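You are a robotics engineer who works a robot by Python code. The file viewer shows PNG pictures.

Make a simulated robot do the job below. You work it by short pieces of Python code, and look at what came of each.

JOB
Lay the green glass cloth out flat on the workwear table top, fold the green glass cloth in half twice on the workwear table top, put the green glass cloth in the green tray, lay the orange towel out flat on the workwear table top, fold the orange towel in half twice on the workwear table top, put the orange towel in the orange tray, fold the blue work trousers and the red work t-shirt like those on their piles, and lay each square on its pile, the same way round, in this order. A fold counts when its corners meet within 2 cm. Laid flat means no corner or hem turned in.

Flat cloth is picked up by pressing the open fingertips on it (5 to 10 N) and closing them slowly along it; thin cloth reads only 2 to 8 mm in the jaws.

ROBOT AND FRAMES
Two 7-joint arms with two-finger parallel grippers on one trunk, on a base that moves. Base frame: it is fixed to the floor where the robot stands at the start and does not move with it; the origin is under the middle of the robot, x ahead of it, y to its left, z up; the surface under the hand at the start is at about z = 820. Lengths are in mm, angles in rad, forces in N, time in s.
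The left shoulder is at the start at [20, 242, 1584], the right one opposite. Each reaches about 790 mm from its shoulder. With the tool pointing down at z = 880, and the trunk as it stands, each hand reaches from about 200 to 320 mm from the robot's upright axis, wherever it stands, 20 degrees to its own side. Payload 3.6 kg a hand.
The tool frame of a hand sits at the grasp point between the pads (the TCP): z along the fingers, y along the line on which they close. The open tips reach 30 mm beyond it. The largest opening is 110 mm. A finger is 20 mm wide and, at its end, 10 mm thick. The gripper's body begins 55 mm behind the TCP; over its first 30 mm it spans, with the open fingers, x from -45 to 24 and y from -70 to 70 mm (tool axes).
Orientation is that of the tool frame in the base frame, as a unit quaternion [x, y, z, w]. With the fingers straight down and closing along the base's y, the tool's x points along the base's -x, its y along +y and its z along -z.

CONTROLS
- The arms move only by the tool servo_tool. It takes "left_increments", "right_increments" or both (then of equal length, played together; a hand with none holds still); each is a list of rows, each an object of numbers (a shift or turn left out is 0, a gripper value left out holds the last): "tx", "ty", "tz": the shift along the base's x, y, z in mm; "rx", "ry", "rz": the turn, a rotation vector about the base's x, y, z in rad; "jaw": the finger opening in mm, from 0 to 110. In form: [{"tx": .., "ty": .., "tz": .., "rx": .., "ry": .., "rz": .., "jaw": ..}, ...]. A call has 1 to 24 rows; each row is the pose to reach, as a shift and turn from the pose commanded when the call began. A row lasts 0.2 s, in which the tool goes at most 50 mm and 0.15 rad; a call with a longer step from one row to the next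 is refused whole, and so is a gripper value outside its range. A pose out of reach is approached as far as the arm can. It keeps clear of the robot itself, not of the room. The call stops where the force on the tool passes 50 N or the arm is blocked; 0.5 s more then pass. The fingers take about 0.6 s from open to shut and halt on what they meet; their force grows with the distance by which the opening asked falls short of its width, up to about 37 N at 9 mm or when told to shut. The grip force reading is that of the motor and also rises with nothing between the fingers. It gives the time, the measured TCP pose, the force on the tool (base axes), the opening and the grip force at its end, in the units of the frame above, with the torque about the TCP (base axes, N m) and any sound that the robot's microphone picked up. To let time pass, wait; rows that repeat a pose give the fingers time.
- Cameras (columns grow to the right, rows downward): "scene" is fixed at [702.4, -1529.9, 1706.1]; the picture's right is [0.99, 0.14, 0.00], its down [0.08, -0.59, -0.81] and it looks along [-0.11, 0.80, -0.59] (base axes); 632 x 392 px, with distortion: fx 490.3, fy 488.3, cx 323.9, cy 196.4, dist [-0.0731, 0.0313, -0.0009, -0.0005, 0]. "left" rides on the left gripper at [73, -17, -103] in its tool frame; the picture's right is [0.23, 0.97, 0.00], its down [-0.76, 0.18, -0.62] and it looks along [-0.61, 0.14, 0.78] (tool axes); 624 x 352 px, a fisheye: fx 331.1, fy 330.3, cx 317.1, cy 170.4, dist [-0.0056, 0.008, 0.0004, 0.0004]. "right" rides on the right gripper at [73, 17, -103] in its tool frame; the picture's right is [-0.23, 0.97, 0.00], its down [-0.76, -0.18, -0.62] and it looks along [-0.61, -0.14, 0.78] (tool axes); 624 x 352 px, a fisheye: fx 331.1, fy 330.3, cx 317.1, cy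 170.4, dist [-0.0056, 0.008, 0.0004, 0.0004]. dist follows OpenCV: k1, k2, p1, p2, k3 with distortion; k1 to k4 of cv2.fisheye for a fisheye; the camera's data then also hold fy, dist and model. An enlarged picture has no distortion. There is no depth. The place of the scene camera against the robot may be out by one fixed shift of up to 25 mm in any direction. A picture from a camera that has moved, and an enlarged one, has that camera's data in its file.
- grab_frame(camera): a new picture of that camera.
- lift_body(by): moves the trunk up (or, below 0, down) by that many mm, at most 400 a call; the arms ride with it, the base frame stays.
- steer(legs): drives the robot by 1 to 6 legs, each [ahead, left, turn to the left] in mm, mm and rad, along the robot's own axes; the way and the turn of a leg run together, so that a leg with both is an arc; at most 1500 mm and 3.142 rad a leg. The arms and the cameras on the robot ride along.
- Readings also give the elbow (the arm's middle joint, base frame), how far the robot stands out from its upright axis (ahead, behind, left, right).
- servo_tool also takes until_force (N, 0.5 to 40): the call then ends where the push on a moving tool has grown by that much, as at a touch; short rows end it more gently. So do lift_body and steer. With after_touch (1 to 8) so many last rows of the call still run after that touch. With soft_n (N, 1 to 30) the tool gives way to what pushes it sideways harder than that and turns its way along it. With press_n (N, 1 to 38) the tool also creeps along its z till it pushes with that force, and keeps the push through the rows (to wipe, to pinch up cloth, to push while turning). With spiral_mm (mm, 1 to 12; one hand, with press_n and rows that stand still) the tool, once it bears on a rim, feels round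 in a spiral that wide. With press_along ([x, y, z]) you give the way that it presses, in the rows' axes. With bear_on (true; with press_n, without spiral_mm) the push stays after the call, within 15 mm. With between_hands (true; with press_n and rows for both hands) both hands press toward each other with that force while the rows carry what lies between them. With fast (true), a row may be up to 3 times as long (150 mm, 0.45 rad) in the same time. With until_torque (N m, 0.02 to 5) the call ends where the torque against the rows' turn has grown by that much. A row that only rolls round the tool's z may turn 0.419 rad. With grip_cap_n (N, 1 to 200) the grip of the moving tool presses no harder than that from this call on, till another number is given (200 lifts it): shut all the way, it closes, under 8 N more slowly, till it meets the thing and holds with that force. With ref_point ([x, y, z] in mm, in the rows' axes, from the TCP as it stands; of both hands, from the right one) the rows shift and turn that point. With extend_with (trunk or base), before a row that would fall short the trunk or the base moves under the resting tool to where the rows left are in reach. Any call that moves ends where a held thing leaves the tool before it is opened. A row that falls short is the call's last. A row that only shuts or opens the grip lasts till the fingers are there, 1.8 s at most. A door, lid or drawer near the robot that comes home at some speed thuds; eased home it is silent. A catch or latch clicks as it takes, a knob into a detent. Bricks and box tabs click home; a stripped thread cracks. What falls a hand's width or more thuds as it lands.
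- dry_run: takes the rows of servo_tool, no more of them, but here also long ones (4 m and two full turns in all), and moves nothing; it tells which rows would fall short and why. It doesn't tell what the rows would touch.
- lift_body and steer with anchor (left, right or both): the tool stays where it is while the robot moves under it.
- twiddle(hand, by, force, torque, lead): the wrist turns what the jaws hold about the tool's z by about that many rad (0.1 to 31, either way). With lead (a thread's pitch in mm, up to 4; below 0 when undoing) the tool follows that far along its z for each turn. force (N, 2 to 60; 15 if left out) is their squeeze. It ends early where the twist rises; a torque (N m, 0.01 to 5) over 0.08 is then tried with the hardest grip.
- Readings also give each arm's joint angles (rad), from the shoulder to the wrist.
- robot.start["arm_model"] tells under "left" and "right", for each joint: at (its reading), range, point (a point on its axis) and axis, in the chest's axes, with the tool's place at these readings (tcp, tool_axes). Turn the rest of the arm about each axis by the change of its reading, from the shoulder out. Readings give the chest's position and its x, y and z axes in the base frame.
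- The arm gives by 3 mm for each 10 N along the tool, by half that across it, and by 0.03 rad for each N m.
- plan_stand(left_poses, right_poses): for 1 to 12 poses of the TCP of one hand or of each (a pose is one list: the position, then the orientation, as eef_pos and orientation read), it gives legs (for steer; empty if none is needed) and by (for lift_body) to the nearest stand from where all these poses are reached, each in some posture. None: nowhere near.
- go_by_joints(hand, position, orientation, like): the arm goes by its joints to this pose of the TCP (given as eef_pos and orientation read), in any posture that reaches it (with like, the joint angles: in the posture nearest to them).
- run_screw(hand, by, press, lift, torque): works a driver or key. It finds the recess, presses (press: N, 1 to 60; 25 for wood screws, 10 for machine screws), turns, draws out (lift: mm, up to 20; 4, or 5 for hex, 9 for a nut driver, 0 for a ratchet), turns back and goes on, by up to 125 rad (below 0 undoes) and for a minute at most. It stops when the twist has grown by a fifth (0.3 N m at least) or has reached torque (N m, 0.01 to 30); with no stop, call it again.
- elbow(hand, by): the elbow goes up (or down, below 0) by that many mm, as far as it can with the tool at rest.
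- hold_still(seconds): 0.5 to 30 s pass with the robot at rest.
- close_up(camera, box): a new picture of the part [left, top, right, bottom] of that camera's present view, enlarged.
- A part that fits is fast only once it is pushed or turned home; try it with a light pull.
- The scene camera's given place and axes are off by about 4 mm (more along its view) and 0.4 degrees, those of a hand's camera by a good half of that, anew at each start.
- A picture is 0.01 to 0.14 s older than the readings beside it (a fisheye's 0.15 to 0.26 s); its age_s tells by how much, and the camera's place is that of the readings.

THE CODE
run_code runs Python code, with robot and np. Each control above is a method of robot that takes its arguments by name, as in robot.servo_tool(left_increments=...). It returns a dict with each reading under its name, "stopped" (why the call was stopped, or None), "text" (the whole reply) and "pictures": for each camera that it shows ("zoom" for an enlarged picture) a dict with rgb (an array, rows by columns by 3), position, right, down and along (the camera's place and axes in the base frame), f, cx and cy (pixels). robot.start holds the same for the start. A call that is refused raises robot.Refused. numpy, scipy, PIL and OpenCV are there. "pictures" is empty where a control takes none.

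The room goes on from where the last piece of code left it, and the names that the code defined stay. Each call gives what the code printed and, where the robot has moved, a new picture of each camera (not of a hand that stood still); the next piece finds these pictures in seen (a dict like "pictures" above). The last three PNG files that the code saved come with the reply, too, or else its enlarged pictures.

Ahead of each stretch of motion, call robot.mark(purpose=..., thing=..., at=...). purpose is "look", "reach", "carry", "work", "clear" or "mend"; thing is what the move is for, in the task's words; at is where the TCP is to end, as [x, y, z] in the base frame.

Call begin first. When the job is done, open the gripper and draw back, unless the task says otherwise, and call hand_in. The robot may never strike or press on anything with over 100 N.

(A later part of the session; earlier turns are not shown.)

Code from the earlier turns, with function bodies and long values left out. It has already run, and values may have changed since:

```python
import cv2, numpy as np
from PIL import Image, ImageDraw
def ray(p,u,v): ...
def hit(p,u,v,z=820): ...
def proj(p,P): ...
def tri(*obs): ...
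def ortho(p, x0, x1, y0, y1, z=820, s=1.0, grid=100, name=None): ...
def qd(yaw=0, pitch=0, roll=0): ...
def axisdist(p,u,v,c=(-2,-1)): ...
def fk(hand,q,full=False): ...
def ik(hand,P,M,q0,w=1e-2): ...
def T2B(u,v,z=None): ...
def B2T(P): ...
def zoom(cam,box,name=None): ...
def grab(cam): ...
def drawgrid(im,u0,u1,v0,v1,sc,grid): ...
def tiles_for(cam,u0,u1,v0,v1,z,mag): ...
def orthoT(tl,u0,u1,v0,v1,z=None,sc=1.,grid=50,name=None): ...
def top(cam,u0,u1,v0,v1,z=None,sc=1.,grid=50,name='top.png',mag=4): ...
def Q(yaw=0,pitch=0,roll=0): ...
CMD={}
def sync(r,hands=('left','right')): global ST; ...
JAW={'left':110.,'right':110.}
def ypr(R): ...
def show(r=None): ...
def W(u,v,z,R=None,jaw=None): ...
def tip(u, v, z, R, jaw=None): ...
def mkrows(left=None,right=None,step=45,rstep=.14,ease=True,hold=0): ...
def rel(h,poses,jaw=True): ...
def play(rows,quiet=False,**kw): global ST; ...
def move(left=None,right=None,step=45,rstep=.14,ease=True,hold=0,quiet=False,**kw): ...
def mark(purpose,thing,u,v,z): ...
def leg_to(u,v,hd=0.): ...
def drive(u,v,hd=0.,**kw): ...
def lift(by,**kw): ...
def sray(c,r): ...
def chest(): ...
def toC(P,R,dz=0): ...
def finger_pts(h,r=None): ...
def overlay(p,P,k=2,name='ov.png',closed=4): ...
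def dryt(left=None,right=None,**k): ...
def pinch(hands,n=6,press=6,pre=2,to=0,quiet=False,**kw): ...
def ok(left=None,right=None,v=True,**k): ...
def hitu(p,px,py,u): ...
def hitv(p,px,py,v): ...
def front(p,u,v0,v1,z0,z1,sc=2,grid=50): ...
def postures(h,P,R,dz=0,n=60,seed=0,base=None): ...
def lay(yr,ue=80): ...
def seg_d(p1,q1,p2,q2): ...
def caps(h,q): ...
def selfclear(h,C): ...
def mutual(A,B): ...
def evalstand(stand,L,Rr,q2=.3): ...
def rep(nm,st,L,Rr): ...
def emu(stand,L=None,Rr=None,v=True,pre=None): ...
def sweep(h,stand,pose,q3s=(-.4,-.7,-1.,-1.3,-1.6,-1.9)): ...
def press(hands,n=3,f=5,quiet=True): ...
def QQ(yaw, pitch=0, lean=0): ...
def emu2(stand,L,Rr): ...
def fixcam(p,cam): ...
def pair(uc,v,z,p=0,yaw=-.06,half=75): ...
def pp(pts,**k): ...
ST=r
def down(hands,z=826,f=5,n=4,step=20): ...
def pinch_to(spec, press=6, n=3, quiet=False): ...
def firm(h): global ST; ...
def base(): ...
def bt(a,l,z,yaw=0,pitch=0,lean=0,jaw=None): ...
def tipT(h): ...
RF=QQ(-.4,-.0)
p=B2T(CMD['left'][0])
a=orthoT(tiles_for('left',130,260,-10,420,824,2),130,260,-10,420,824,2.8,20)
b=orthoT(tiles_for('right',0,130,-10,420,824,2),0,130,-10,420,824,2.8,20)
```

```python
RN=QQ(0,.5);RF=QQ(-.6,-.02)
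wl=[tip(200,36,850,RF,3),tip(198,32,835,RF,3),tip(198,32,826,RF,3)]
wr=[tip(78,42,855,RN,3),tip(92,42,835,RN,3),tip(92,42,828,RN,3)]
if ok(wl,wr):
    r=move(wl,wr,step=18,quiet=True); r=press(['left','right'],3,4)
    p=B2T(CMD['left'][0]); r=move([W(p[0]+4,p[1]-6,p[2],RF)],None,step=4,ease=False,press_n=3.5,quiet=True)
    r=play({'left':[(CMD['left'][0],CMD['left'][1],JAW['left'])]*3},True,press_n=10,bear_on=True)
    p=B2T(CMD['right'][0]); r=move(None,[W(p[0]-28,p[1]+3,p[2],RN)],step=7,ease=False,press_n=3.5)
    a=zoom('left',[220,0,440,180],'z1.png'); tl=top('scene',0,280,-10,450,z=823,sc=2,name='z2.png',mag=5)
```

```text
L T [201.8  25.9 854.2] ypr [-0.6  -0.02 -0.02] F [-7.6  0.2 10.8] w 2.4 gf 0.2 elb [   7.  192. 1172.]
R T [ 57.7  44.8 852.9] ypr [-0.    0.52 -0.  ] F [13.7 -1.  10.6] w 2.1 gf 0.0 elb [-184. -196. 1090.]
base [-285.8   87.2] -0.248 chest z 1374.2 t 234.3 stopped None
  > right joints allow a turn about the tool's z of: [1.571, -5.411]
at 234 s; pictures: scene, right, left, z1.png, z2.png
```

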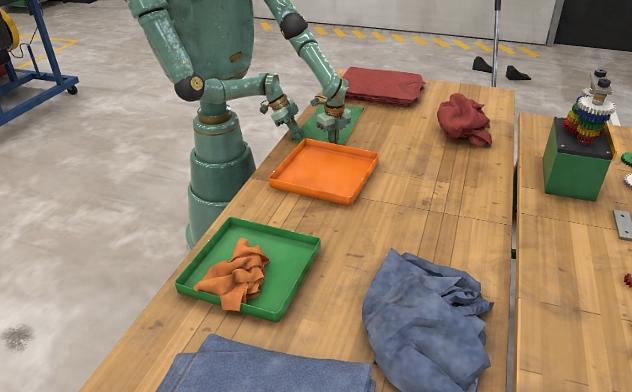

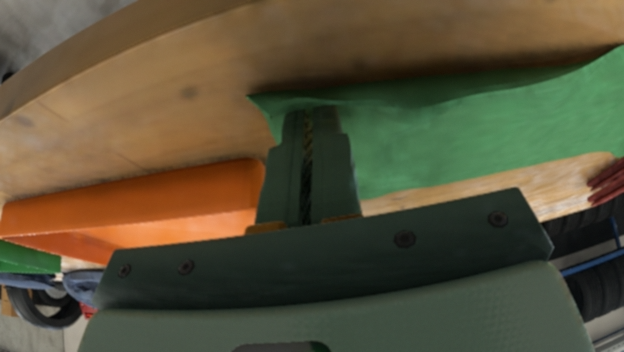

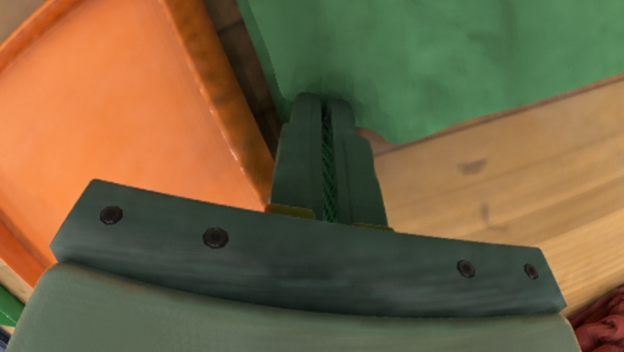

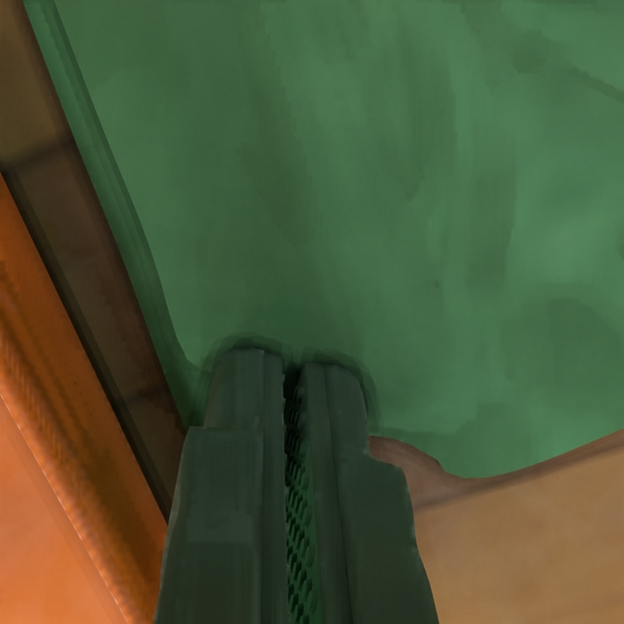

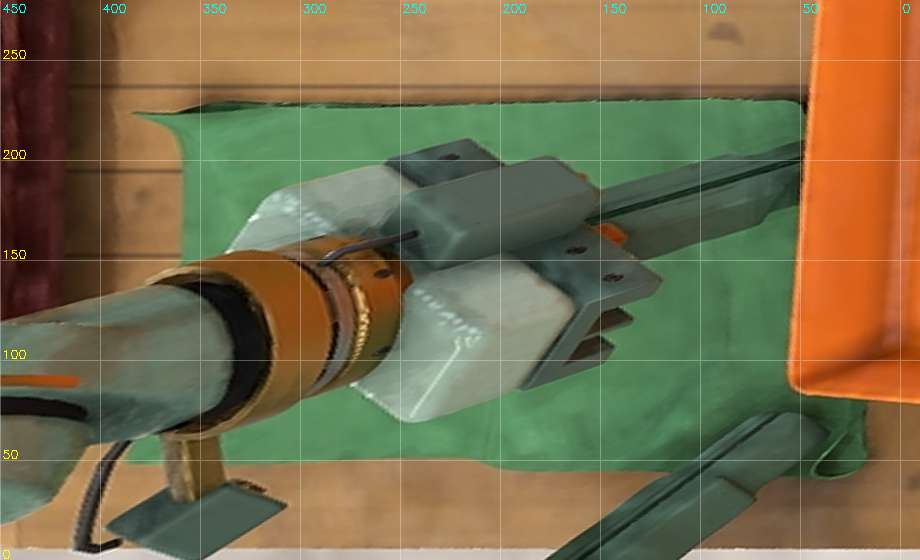

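```python
sync(ST)
r=move([tip(202,26,838,RF,3),tip(208,42,868,QQ(-.1,-.02),28)],[tip(70,45,842,RN,3),tip(58,40,872,QQ(0,.15),44)],step=25)
a=orthoT(tiles_for('left',130,250,-10,140,824,3),130,250,-10,140,824,5,20,'z1.png'); c=zoom('scene',[316,125,350,146],'z3.png')
```

```text
!! left off by 5.8 0.008
!! right off by 9.0 0.03
L T [212.7  43.2 894.1] ypr [-0.09 -0.02  0.  ] F [-0.5 -0.2  0.1] w 28.5 gf 0.1 elb [   2.  228. 1147.]
R T [ 45.7  39.6 897.2] ypr [-0.    0.12  0.01] F [ 0.4 -0.4  0.7] w 43.8 gf 0.1 elb [-164. -185. 1102.]
base [-285.9   87.2] -0.248 chest z 1373.1 t 235.9 stopped None
  > left joints allow a turn about the tool's z of: [4.363, -1.92] | right joints allow a turn about the tool's z of: [1.396, -4.887]
at 236 s; pictures: scene, right, left, z1.png, z3.png
```

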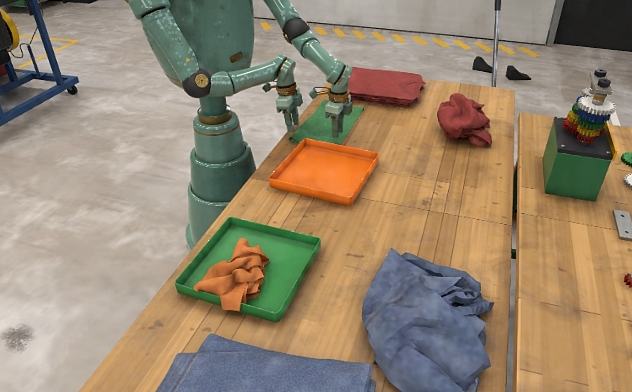

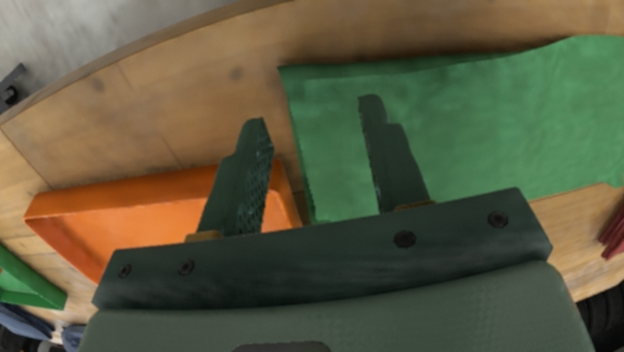

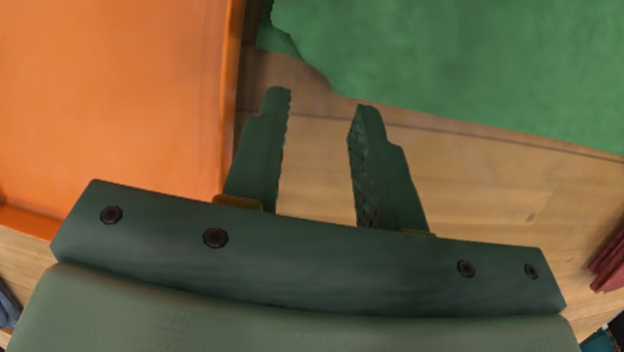

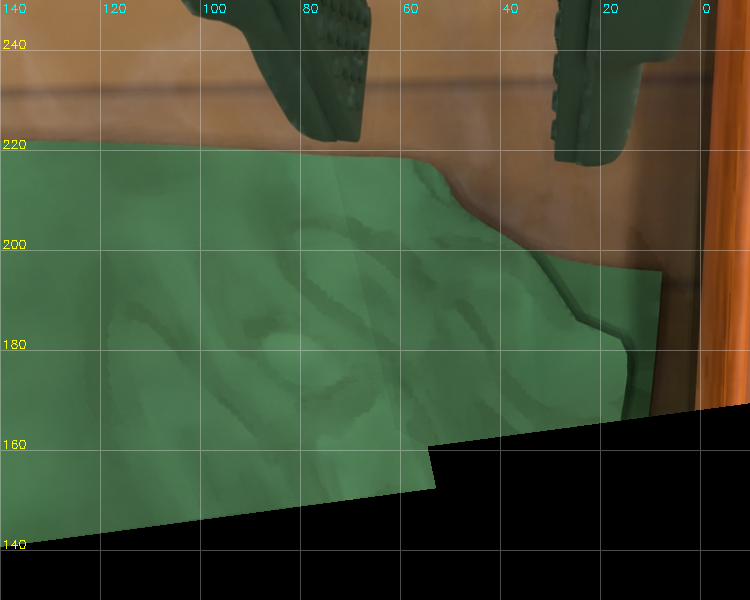

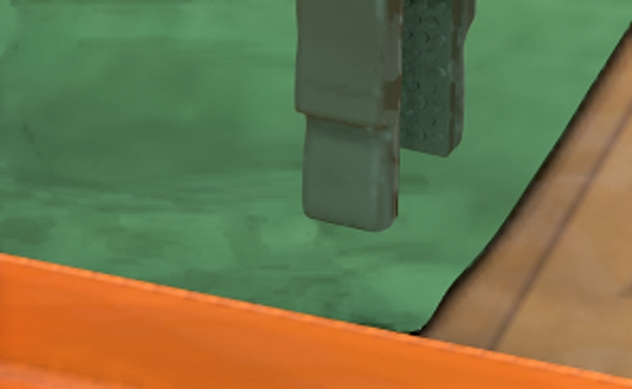

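```python
mark('mend','green glass cloth',215,360,890)
r=drive(-200,215,0)
wl=[tip(235,340,872,Q(.4),28),tip(222,358,866,Q(.8),28)];wr=[tip(170,130,875,Q(-.5),30),tip(210,68,862,Q(-1.57),28)]
if ok(wl,wr):
    r=move(wl,wr)
    a=orthoT(tiles_for('left',160,260,300,410,830,3),160,260,300,410,830,5,20);b=orthoT(tiles_for('right',160,260,0,110,824,3),160,260,0,110,824,5,20)
    Image.fromarray(np.hstack([a,b])).save('z1.png'); d=zoom('scene',[345,98,377,119],'z3.png')
```

```text
L T [292.  292.9 894.5] ypr [ 0.15 -0.01  0.  ] F [0.8 0.2 0. ] w 28.5 gf 0.1 elb [  41.  421. 1146.]
R T [133.3 248.1 895.9] ypr [0.25 0.12 0.01] F [-1.4 -1.  -0.5] w 43.8 gf 0.0 elb [ -14.  -18. 1103.]
base [-203.2  210.1] -0.002 chest z 1372.4 t 237.9 stopped None
L T [223.3 358.  896.1] ypr [ 0.8  -0.01  0.  ] F [-0.5 -0.1 -0.5] w 28.5 gf 0.1 elb [ -47.  464. 1085.]
R T [210.7  70.8 892.6] ypr [-1.57  0.   -0.01] F [0.5 0.1 0. ] w 27.9 gf 0.1 elb [ -38.  -75. 1091.]
base [-203.1  210. ] -0.002 chest z 1371.7 t 241.1 stopped None
  > left joints allow a turn about the tool's z of: [5.236, -1.222] | right joints allow a turn about the tool's z of: [0.524, -5.934]
at 241 s; pictures: scene, right, left, z1.png, z3.png
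```

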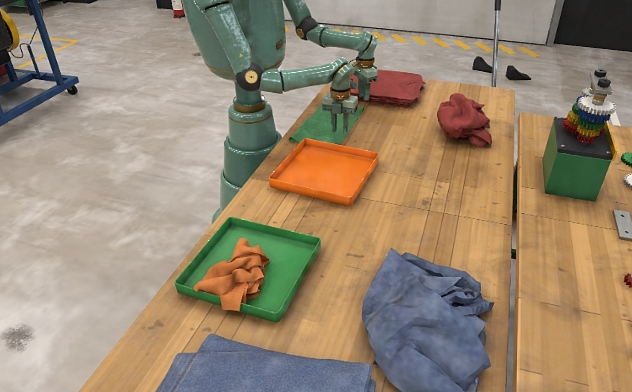

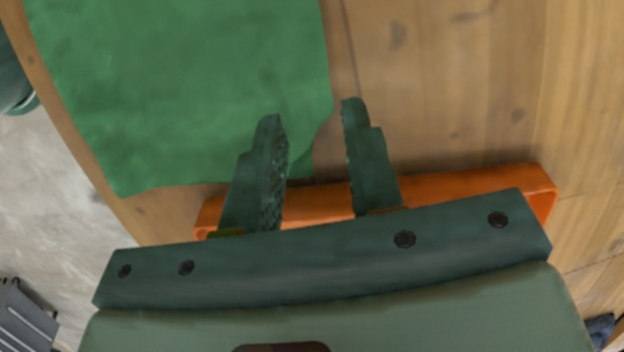

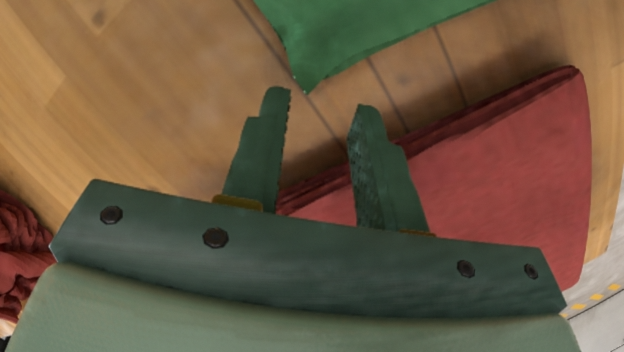

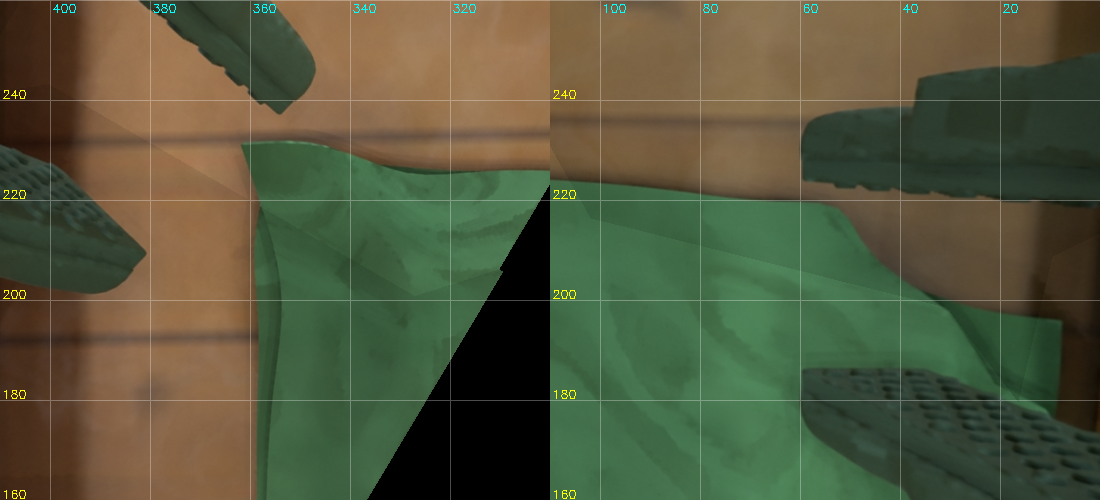

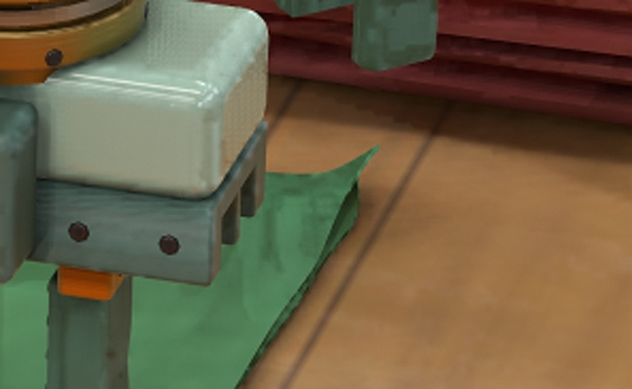

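```python
pl=fixcam(grab('left'),'left'); a=zoom('left',[270,40,350,120],'z1.png')
uv=proj(a,T2B(231,361.5,830))[0]; print(uv)
X,e=tri((a,*uv),(d,378,146)); print(B2T(X),e)
print(hitu(d,358,180,222),hitu(d,358,215,224),hitv(d,315,173,354))
```

```text
[297.68 438.21]
[229.99 360.08 833.51] [0.06217846675286528, 0.06217846675302631]
[222.   372.26 816.92] [224.   365.56 810.09] [214.61 354.   826.32]
at 241 s; pictures: z1.png
```

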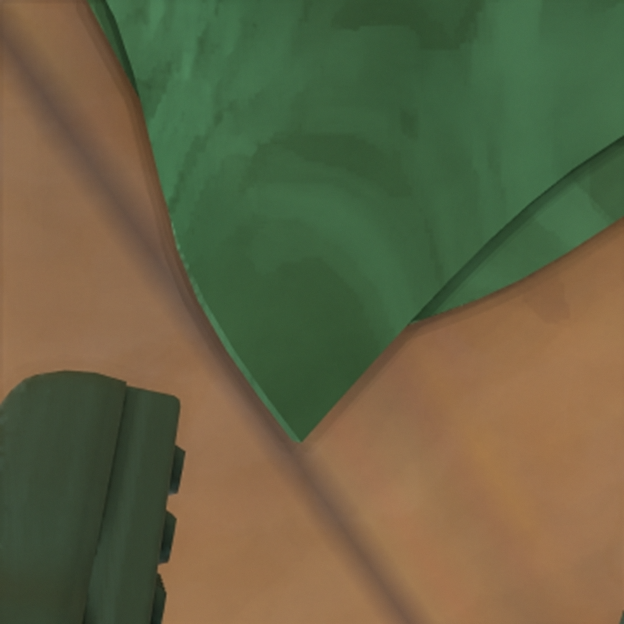

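```python
RL=Q(.8);RR=Q(-1.57,0,-.045)
r=move([tip(227,357,845,RL,28),tip(227,357,827.5,RL,28)],[tip(210,68,845,RR,27),tip(210,68,826,RR,27)],step=15,quiet=True)
r=press(['right'],3,6,False); print(r['right_wrist_torque'])
b0=zoom('right',[230,30,390,170]);a0=zoom('left',[240,30,400,170])
r=pinch(['right'],n=1,pre=1,press=6,quiet=True)
r=robot.servo_tool(left_increments=[{'jaw':0.0}]); JAW['left']=0.; ST=r; show()
a=zoom('left',[240,30,400,170]);b=zoom('right',[230,30,390,170])
Image.fromarray(np.vstack([np.hstack([a0['rgb'],b0['rgb']])[150:500],np.hstack([a['rgb'],b['rgb']])[150:500]])).save('z1.png')
```

```text
L T [224.8 357.7 857.2] ypr [ 0.8 -0.   0. ] F [-0.1  1.3 -0.1] w 28.5 gf 0.0 elb [ -41.  465. 1087.]
R T [211.   70.6 852.1] ypr [-1.57 -0.   -0.05] F [-0.2  0.4  6.6] w 28.2 gf 0.2 elb [ -31.  -62. 1097.]
base [-203.1  210. ] -0.002 chest z 1373.0 t 243.3 stopped None
  > right joints allow a turn about the tool's z of: [0.524, -5.76]
[-0.03, 0.08, 0.02]
L T [225.4 356.7 857.4] ypr [ 0.8 -0.  -0. ] F [ 0.2 -0.7  0.4] w 1.5 gf 36.9 elb [ -41.  467. 1087.]
R T [213.8  70.7 856.5] ypr [-1.57 -0.   -0.04] F [-0.   0.7 12.9] w 5.1 gf 37.0 elb [ -30.  -61. 1094.]
base [-203.1  210. ] -0.002 chest z 1372.9 t 244.9 stopped None
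  > left joints allow a turn about the tool's z of: [5.061, -1.396]
at 245 s; pictures: scene, right, left, z1.png
```

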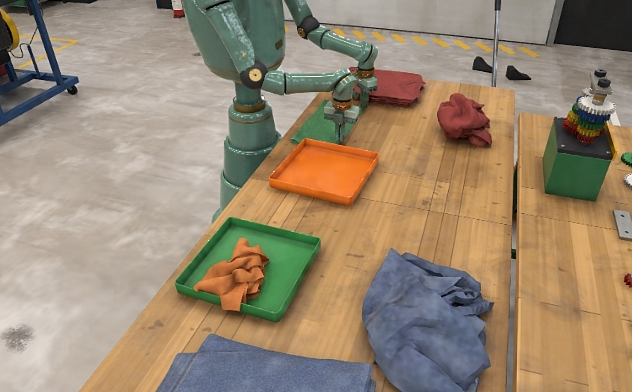

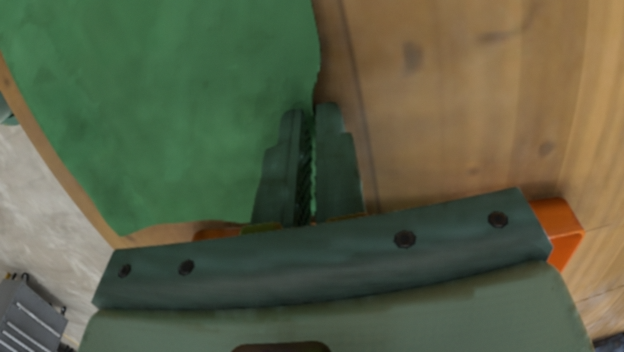

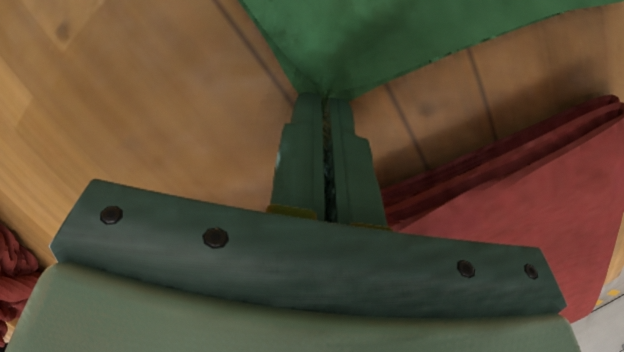

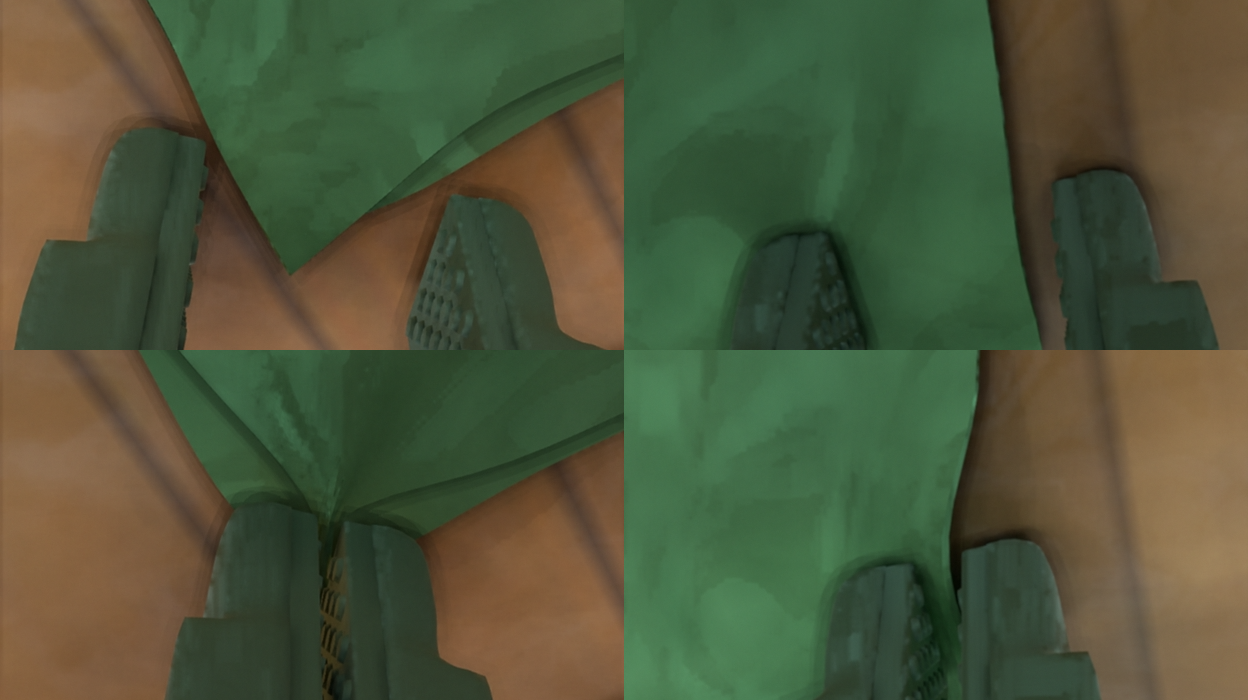

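```python
sync(ST,['right'])
r=move([tip(222,357,865,RL)],[tip(208,68,865,Q(-1.57))],step=15)
a=zoom('left',[240,0,420,170]);b=zoom('right',[220,0,400,170]); Image.fromarray(np.hstack([a['rgb'],b['rgb']])).save('z1.png'); c=zoom('scene',[310,95,385,145],'z3.png')
```

```text
L T [219.9 356.6 894.3] ypr [ 0.8 -0.  -0. ] F [-0.  -1.1  0.3] w 1.5 gf 36.9 elb [ -49.  469. 1087.]
R T [206.   67.  891.5] ypr [-1.56  0.   -0.  ] F [-0.2  0.2 -0.5] w 1.9 gf 37.2 elb [ -44.  -75. 1089.]
base [-203.1  210. ] -0.002 chest z 1373.3 t 246.3 stopped None
  > left joints allow a turn about the tool's z of: [5.236, -1.222] | right joints allow a turn about the tool's z of: [0.524, -5.934]
at 246 s; pictures: scene, right, left, z1.png, z3.png
```

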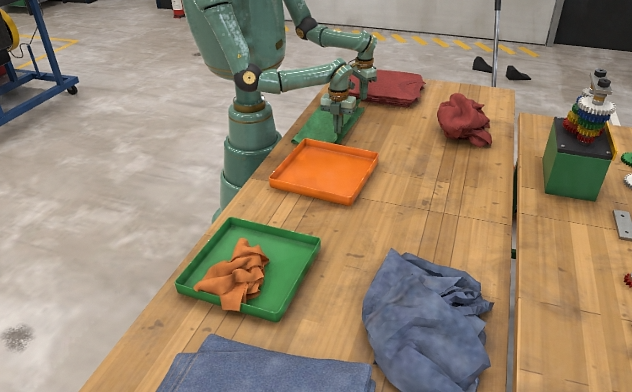

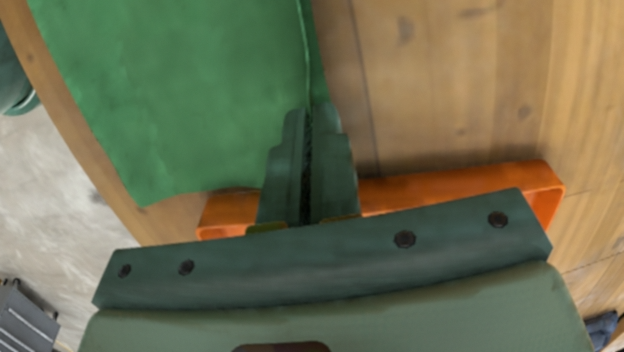

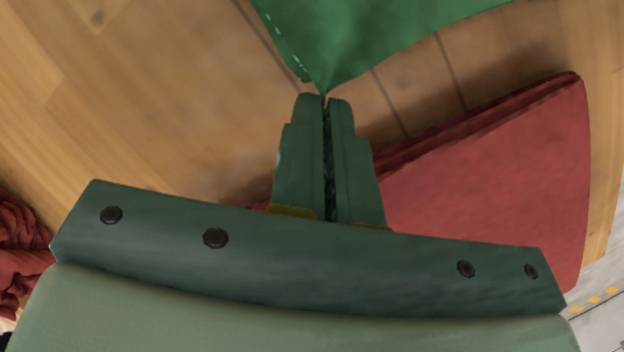

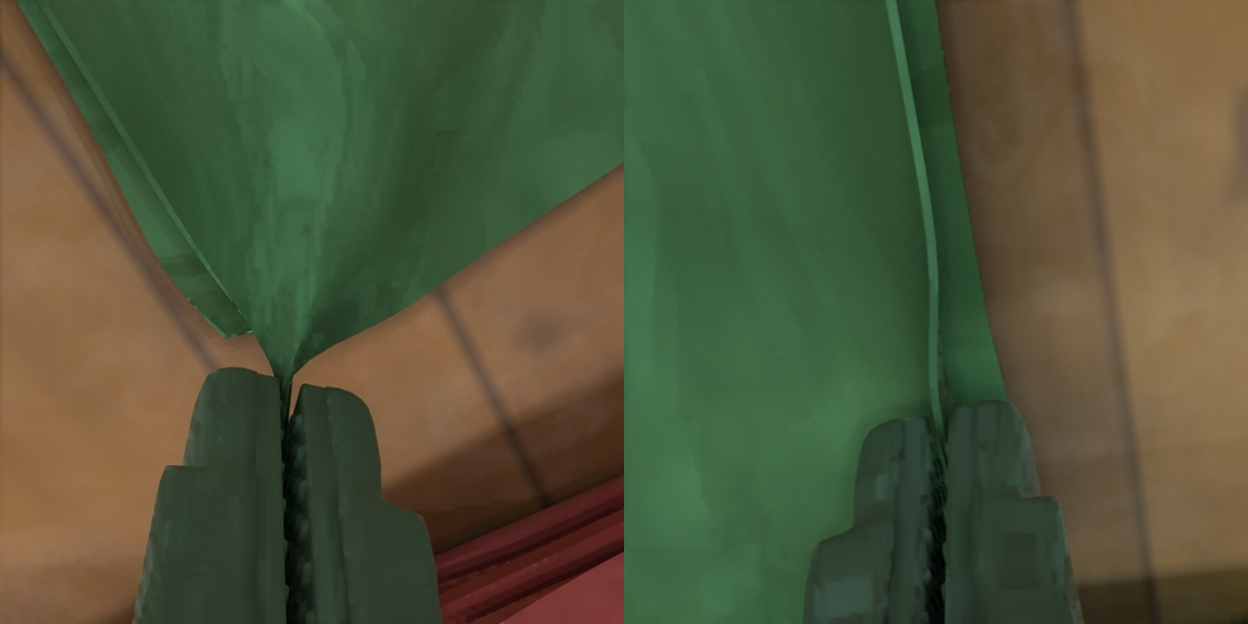

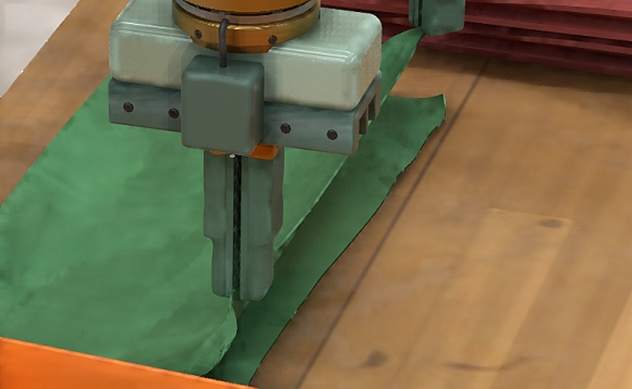

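```python
for yw in(1.3,1.0,.7):
    path=[(190,930,.1),(200,1030,.3),(310,1150,.6),(425,1222,.8)]
    wl=[tip(u,vv,z,QQ(.8+(yw-.8)*k,p)) for (u,z,p),vv,k in zip(path,(360,367,374,377),(.2,.5,.8,1))]
    wr=[tip(u-d,vv,z,QQ(-1.57+(1.57-yw)*k,p)) for (u,z,p),vv,k,d in zip(path,(72,79,87,90),(.2,.5,.8,1),(10,5,0,0))]
    if ok(wl,wr):
        print(yw); r=move(wl,wr,step=36); c=zoom('scene',[340,0,460,140],'z3.png'); break
```

```text
1.3
!! right off by 5.4 0.008
L T [ 404.3  376.7 1242.3] ypr [ 1.38  0.19 -0.78] F [ 0.  -0.8 -0.2] w 1.5 gf 36.9 elb [  73.  463. 1180.]
R T [ 402.6   87.  1238.5] ypr [-1.38  0.2   0.77] F [-1.   0.7  0.1] w 1.9 gf 37.1 elb [  80.  -32. 1187.]
base [-203.1  210. ] -0.002 chest z 1372.0 t 249.8 stopped None
  > left joints allow a turn about the tool's z of: [5.934, -1.222] | right joints allow a turn about the tool's z of: [1.047, -5.934]
at 250 s; pictures: scene, right, left, z3.png
```

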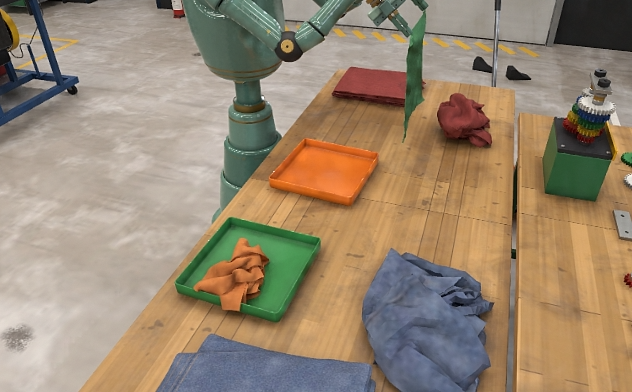

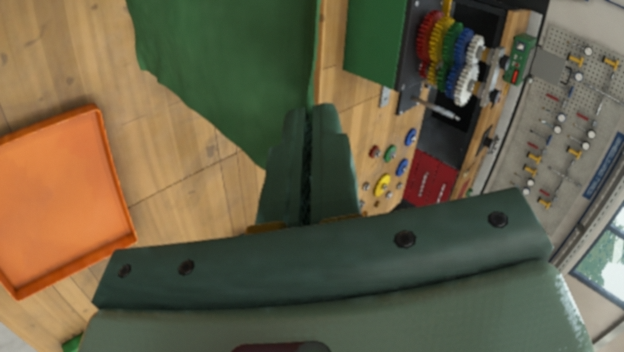

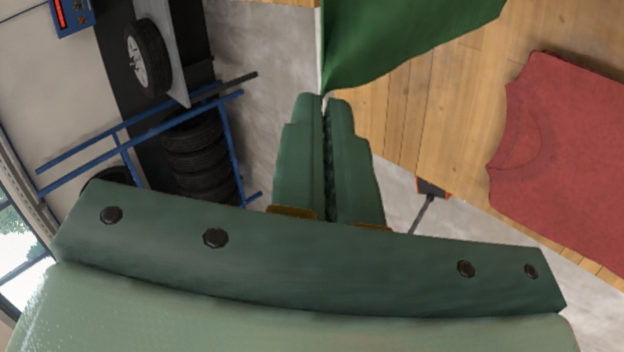

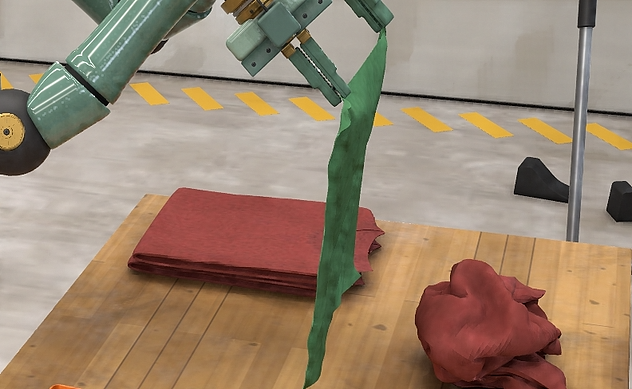

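```python
import inspect
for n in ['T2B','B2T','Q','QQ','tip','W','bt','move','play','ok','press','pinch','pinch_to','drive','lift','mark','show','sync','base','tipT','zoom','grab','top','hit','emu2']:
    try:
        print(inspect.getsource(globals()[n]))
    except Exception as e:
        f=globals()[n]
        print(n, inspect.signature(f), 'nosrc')
show()
```

```text
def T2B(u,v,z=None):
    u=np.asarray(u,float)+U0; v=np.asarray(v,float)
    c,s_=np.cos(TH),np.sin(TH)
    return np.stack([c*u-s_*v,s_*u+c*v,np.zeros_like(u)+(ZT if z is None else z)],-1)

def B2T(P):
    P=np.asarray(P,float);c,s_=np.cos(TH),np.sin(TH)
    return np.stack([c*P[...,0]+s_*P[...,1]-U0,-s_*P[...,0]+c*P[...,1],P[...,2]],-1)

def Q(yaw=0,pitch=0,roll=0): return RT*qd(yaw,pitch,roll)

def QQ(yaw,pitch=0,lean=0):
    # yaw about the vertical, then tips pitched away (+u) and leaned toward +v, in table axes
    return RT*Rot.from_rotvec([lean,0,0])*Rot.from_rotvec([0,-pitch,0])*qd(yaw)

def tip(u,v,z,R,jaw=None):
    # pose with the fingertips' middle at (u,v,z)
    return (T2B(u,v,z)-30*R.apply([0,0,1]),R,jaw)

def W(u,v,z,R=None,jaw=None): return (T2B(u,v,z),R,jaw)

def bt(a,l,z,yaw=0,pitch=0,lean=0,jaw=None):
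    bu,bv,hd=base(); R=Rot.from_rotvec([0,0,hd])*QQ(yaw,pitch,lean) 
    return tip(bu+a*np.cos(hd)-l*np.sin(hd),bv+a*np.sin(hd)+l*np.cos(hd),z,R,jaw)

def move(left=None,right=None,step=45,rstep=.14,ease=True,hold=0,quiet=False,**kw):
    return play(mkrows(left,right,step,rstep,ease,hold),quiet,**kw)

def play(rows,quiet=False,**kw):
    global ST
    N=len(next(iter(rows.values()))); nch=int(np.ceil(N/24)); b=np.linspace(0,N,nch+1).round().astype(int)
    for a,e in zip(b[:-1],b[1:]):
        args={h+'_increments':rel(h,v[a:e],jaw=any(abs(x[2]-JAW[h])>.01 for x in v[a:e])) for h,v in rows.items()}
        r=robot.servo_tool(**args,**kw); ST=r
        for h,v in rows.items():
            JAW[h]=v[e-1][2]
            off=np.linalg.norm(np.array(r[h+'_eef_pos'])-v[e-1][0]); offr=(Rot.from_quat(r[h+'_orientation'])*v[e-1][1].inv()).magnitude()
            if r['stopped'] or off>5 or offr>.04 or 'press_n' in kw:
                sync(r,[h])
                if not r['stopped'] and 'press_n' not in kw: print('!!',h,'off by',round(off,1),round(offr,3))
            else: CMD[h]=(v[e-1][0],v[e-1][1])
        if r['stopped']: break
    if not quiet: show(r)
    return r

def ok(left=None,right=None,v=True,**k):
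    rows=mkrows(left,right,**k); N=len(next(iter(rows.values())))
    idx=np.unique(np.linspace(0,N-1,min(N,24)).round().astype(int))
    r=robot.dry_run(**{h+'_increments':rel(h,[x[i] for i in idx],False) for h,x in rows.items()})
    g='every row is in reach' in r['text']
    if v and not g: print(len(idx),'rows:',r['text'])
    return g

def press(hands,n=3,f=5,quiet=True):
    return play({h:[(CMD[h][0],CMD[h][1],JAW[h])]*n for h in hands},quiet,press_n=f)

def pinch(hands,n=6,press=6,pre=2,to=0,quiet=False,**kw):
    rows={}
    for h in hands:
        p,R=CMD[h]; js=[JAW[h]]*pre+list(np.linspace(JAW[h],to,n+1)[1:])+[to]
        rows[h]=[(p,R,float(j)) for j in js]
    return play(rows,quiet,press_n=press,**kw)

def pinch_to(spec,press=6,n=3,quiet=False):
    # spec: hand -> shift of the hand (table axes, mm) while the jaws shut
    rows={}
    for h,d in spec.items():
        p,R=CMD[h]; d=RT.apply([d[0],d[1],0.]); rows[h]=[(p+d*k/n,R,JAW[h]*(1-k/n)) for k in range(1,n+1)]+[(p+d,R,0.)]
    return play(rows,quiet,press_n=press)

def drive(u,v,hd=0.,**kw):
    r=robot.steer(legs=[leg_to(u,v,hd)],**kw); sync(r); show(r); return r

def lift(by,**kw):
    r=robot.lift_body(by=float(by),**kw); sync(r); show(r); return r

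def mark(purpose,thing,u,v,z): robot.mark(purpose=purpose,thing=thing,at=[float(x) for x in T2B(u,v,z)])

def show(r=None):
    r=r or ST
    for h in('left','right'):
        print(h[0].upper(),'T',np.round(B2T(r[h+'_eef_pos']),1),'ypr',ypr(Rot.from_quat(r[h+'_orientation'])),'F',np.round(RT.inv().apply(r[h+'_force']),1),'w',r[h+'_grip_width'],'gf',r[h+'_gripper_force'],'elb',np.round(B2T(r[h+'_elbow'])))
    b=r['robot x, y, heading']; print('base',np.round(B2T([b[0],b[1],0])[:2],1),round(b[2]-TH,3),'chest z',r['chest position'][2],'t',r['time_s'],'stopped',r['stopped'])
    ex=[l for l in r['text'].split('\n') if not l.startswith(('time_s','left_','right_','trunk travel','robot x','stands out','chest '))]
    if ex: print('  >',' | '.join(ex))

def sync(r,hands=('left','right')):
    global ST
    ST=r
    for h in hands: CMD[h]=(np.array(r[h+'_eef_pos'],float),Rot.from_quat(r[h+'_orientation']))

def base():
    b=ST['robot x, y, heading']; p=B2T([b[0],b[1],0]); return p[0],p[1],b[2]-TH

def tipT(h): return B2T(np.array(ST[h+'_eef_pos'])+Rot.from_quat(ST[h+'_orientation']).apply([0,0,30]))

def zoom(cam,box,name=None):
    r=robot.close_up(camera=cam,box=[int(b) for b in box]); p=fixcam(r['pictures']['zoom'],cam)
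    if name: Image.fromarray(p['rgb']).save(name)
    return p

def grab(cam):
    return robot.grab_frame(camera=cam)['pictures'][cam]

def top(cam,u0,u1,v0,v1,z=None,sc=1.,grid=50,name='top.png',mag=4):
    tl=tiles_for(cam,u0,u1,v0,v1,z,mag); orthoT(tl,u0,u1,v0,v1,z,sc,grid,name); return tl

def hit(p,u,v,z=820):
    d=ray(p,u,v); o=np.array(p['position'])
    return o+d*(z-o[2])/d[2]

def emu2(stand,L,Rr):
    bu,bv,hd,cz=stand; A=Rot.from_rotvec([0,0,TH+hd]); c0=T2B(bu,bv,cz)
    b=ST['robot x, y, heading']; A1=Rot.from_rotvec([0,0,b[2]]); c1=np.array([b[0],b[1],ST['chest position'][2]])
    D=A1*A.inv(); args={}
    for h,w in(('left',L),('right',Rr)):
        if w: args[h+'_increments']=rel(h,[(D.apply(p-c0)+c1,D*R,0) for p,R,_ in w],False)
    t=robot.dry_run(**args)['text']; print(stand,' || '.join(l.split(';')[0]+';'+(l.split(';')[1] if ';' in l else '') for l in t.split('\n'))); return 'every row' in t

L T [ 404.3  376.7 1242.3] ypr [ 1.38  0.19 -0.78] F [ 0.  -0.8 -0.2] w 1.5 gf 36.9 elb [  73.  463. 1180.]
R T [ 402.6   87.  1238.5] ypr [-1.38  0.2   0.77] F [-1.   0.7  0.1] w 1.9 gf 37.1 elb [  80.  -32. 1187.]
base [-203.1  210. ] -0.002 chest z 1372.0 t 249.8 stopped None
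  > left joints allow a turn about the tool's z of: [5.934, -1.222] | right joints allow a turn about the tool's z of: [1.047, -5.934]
at 250 s; pictures: none, as the robot has not moved
```

```python
p=grab('scene'); Image.fromarray(p['rgb']).resize((1264,784),Image.LANCZOS).save('z1.png')
```

```text
at 253 s; pictures: z1.png
```

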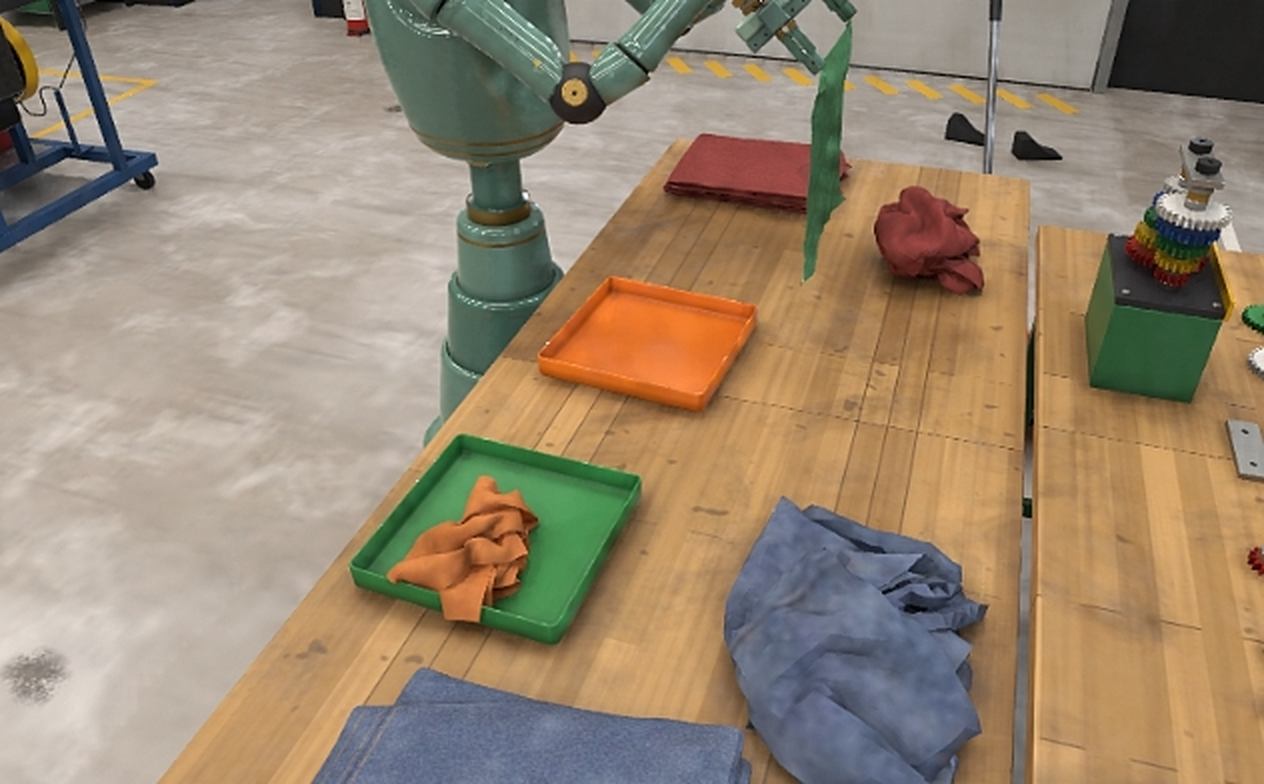

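```python
path=[(408,1185,.76),(365,1140,.66),(235,1010,.42),(130,895,.17),(85,848,.05),(55,826,0)]
yl=np.linspace(1.3,1.3,6); yr=np.linspace(-1.3,-1.5,6)
L=[tip(u,377,z,QQ(y,p)) for (u,z,p),y in zip(path,yl)]
R=[tip(u,90,z,QQ(y,p)) for (u,z,p),y in zip(path,yr)]
print(ok(L,R))
if ok(L,R,v=False):
    mark('work','green glass cloth',55,377,856)
    move(L,R,step=32)
    top('scene',-20,480,-40,440,sc=2,name='z1.png')
```

```text
True
L T [ 53.3 376.9 854.9] ypr [ 1.3 -0.  -0. ] F [ 0.4 -0.9  1.8] w 1.5 gf 37.5 elb [-204.  507. 1067.]
R T [ 53.5  92.9 859.7] ypr [-1.5  -0.    0.01] F [ 1.9  0.8 10. ] w 2.0 gf 36.2 elb [-203.  -46. 1061.]
base [-203.1  210. ] -0.002 chest z 1372.3 t 256.6 stopped None
  > left joints allow a turn about the tool's z of: [6.283, -0.873] | right joints allow a turn about the tool's z of: [0.524, -6.283]
at 257 s; pictures: scene, right, left, z1.png
```

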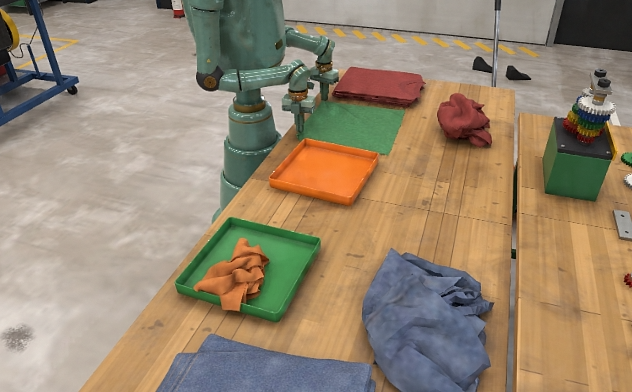

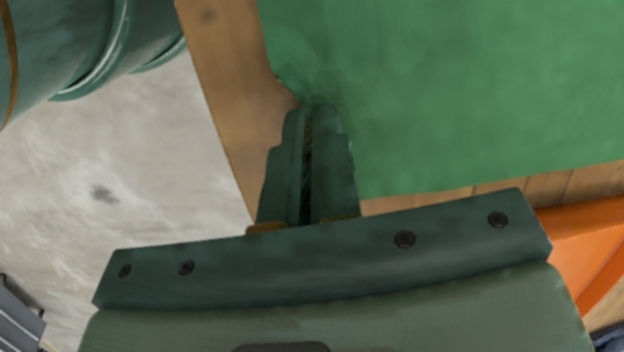

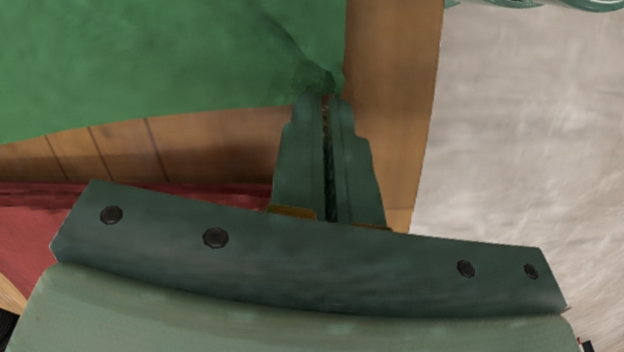

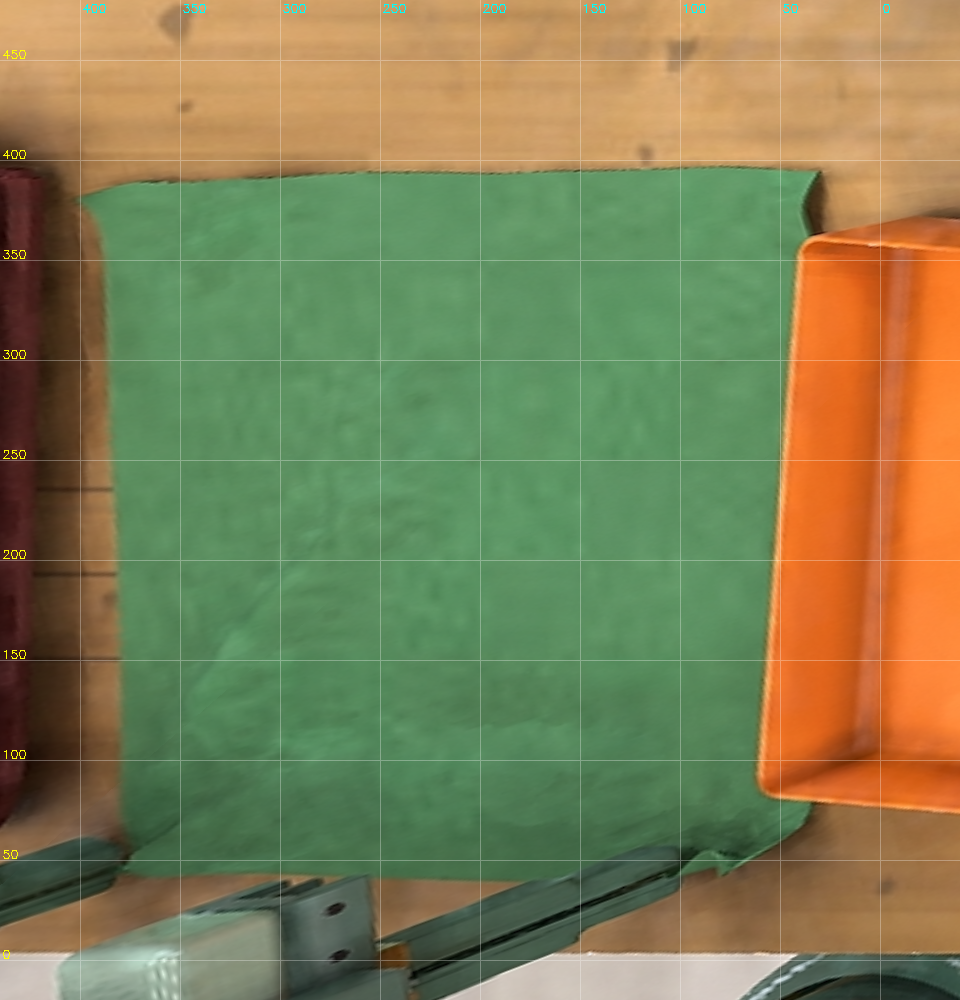

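```python
p0=fixcam(grab('scene'),'scene')
c=proj(p0,T2B(np.array([55.]),np.array([70.]),830))[0]
zoom('scene',[c[0]-35,c[1]-30,c[0]+35,c[1]+20],'z1.png')
zoom('right',[220,40,420,240],'z2.png')
c=proj(p0,T2B(np.array([390.]),np.array([200.]),825))[0]
zoom('scene',[c[0]-45,c[1]-35,c[0]+45,c[1]+35],'z3.png')
```

```text
at 257 s; pictures: z1.png, z2.png, z3.png
```

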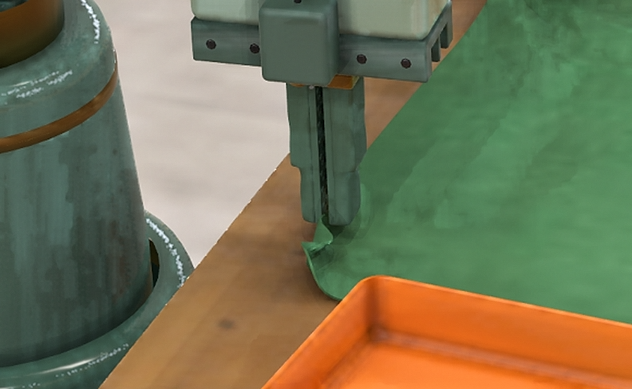

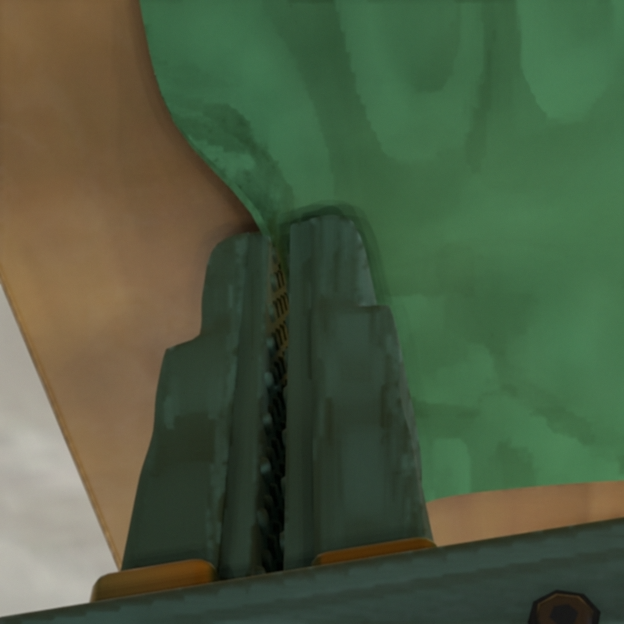

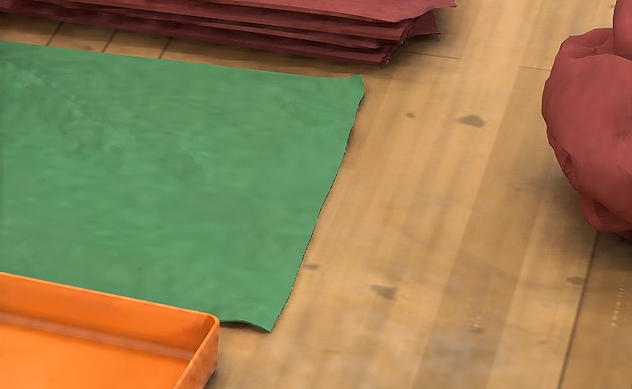

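```python
RL=QQ(1.3,0); RR=QQ(-1.5,0)
mark('clear','green glass cloth',36,377,900)
L=[tip(46,378,826,RL,24),tip(36,380,834,RL,26),tip(36,378,875,QQ(1.4,0),28)]
R=[tip(45,92,828,RR,24),tip(35,92,836,RR,26),tip(36,88,875,QQ(-1.5,0),28)]
move(L,R,step=14)
top('scene',-20,480,-40,440,sc=2,name='z1.png')
c=proj(p0,T2B(np.array([55.]),np.array([70.]),830))[0]
zoom('scene',[c[0]-35,c[1]-30,c[0]+35,c[1]+20],'z2.png')
zoom('right',[200,40,460,300],'z3.png')
```

```text
L T [ 35.9 378.2 904.5] ypr [ 1.4  -0.01  0.  ] F [-0.5 -0.4 -0.8] w 27.6 gf 0.1 elb [-234.  484. 1066.]
R T [ 33.7  87.8 905.9] ypr [-1.5  -0.    0.01] F [0.3 0.4 0.5] w 27.9 gf 0.1 elb [-237.  -13. 1067.]
base [-203.1  210. ] -0.002 chest z 1371.5 t 258.3 stopped None
  > left joints allow a turn about the tool's z of: [6.283, -0.524] | right joints allow a turn about the tool's z of: [0.0, -6.283]
at 258 s; pictures: scene, right, left, z1.png, z2.png, z3.png
```

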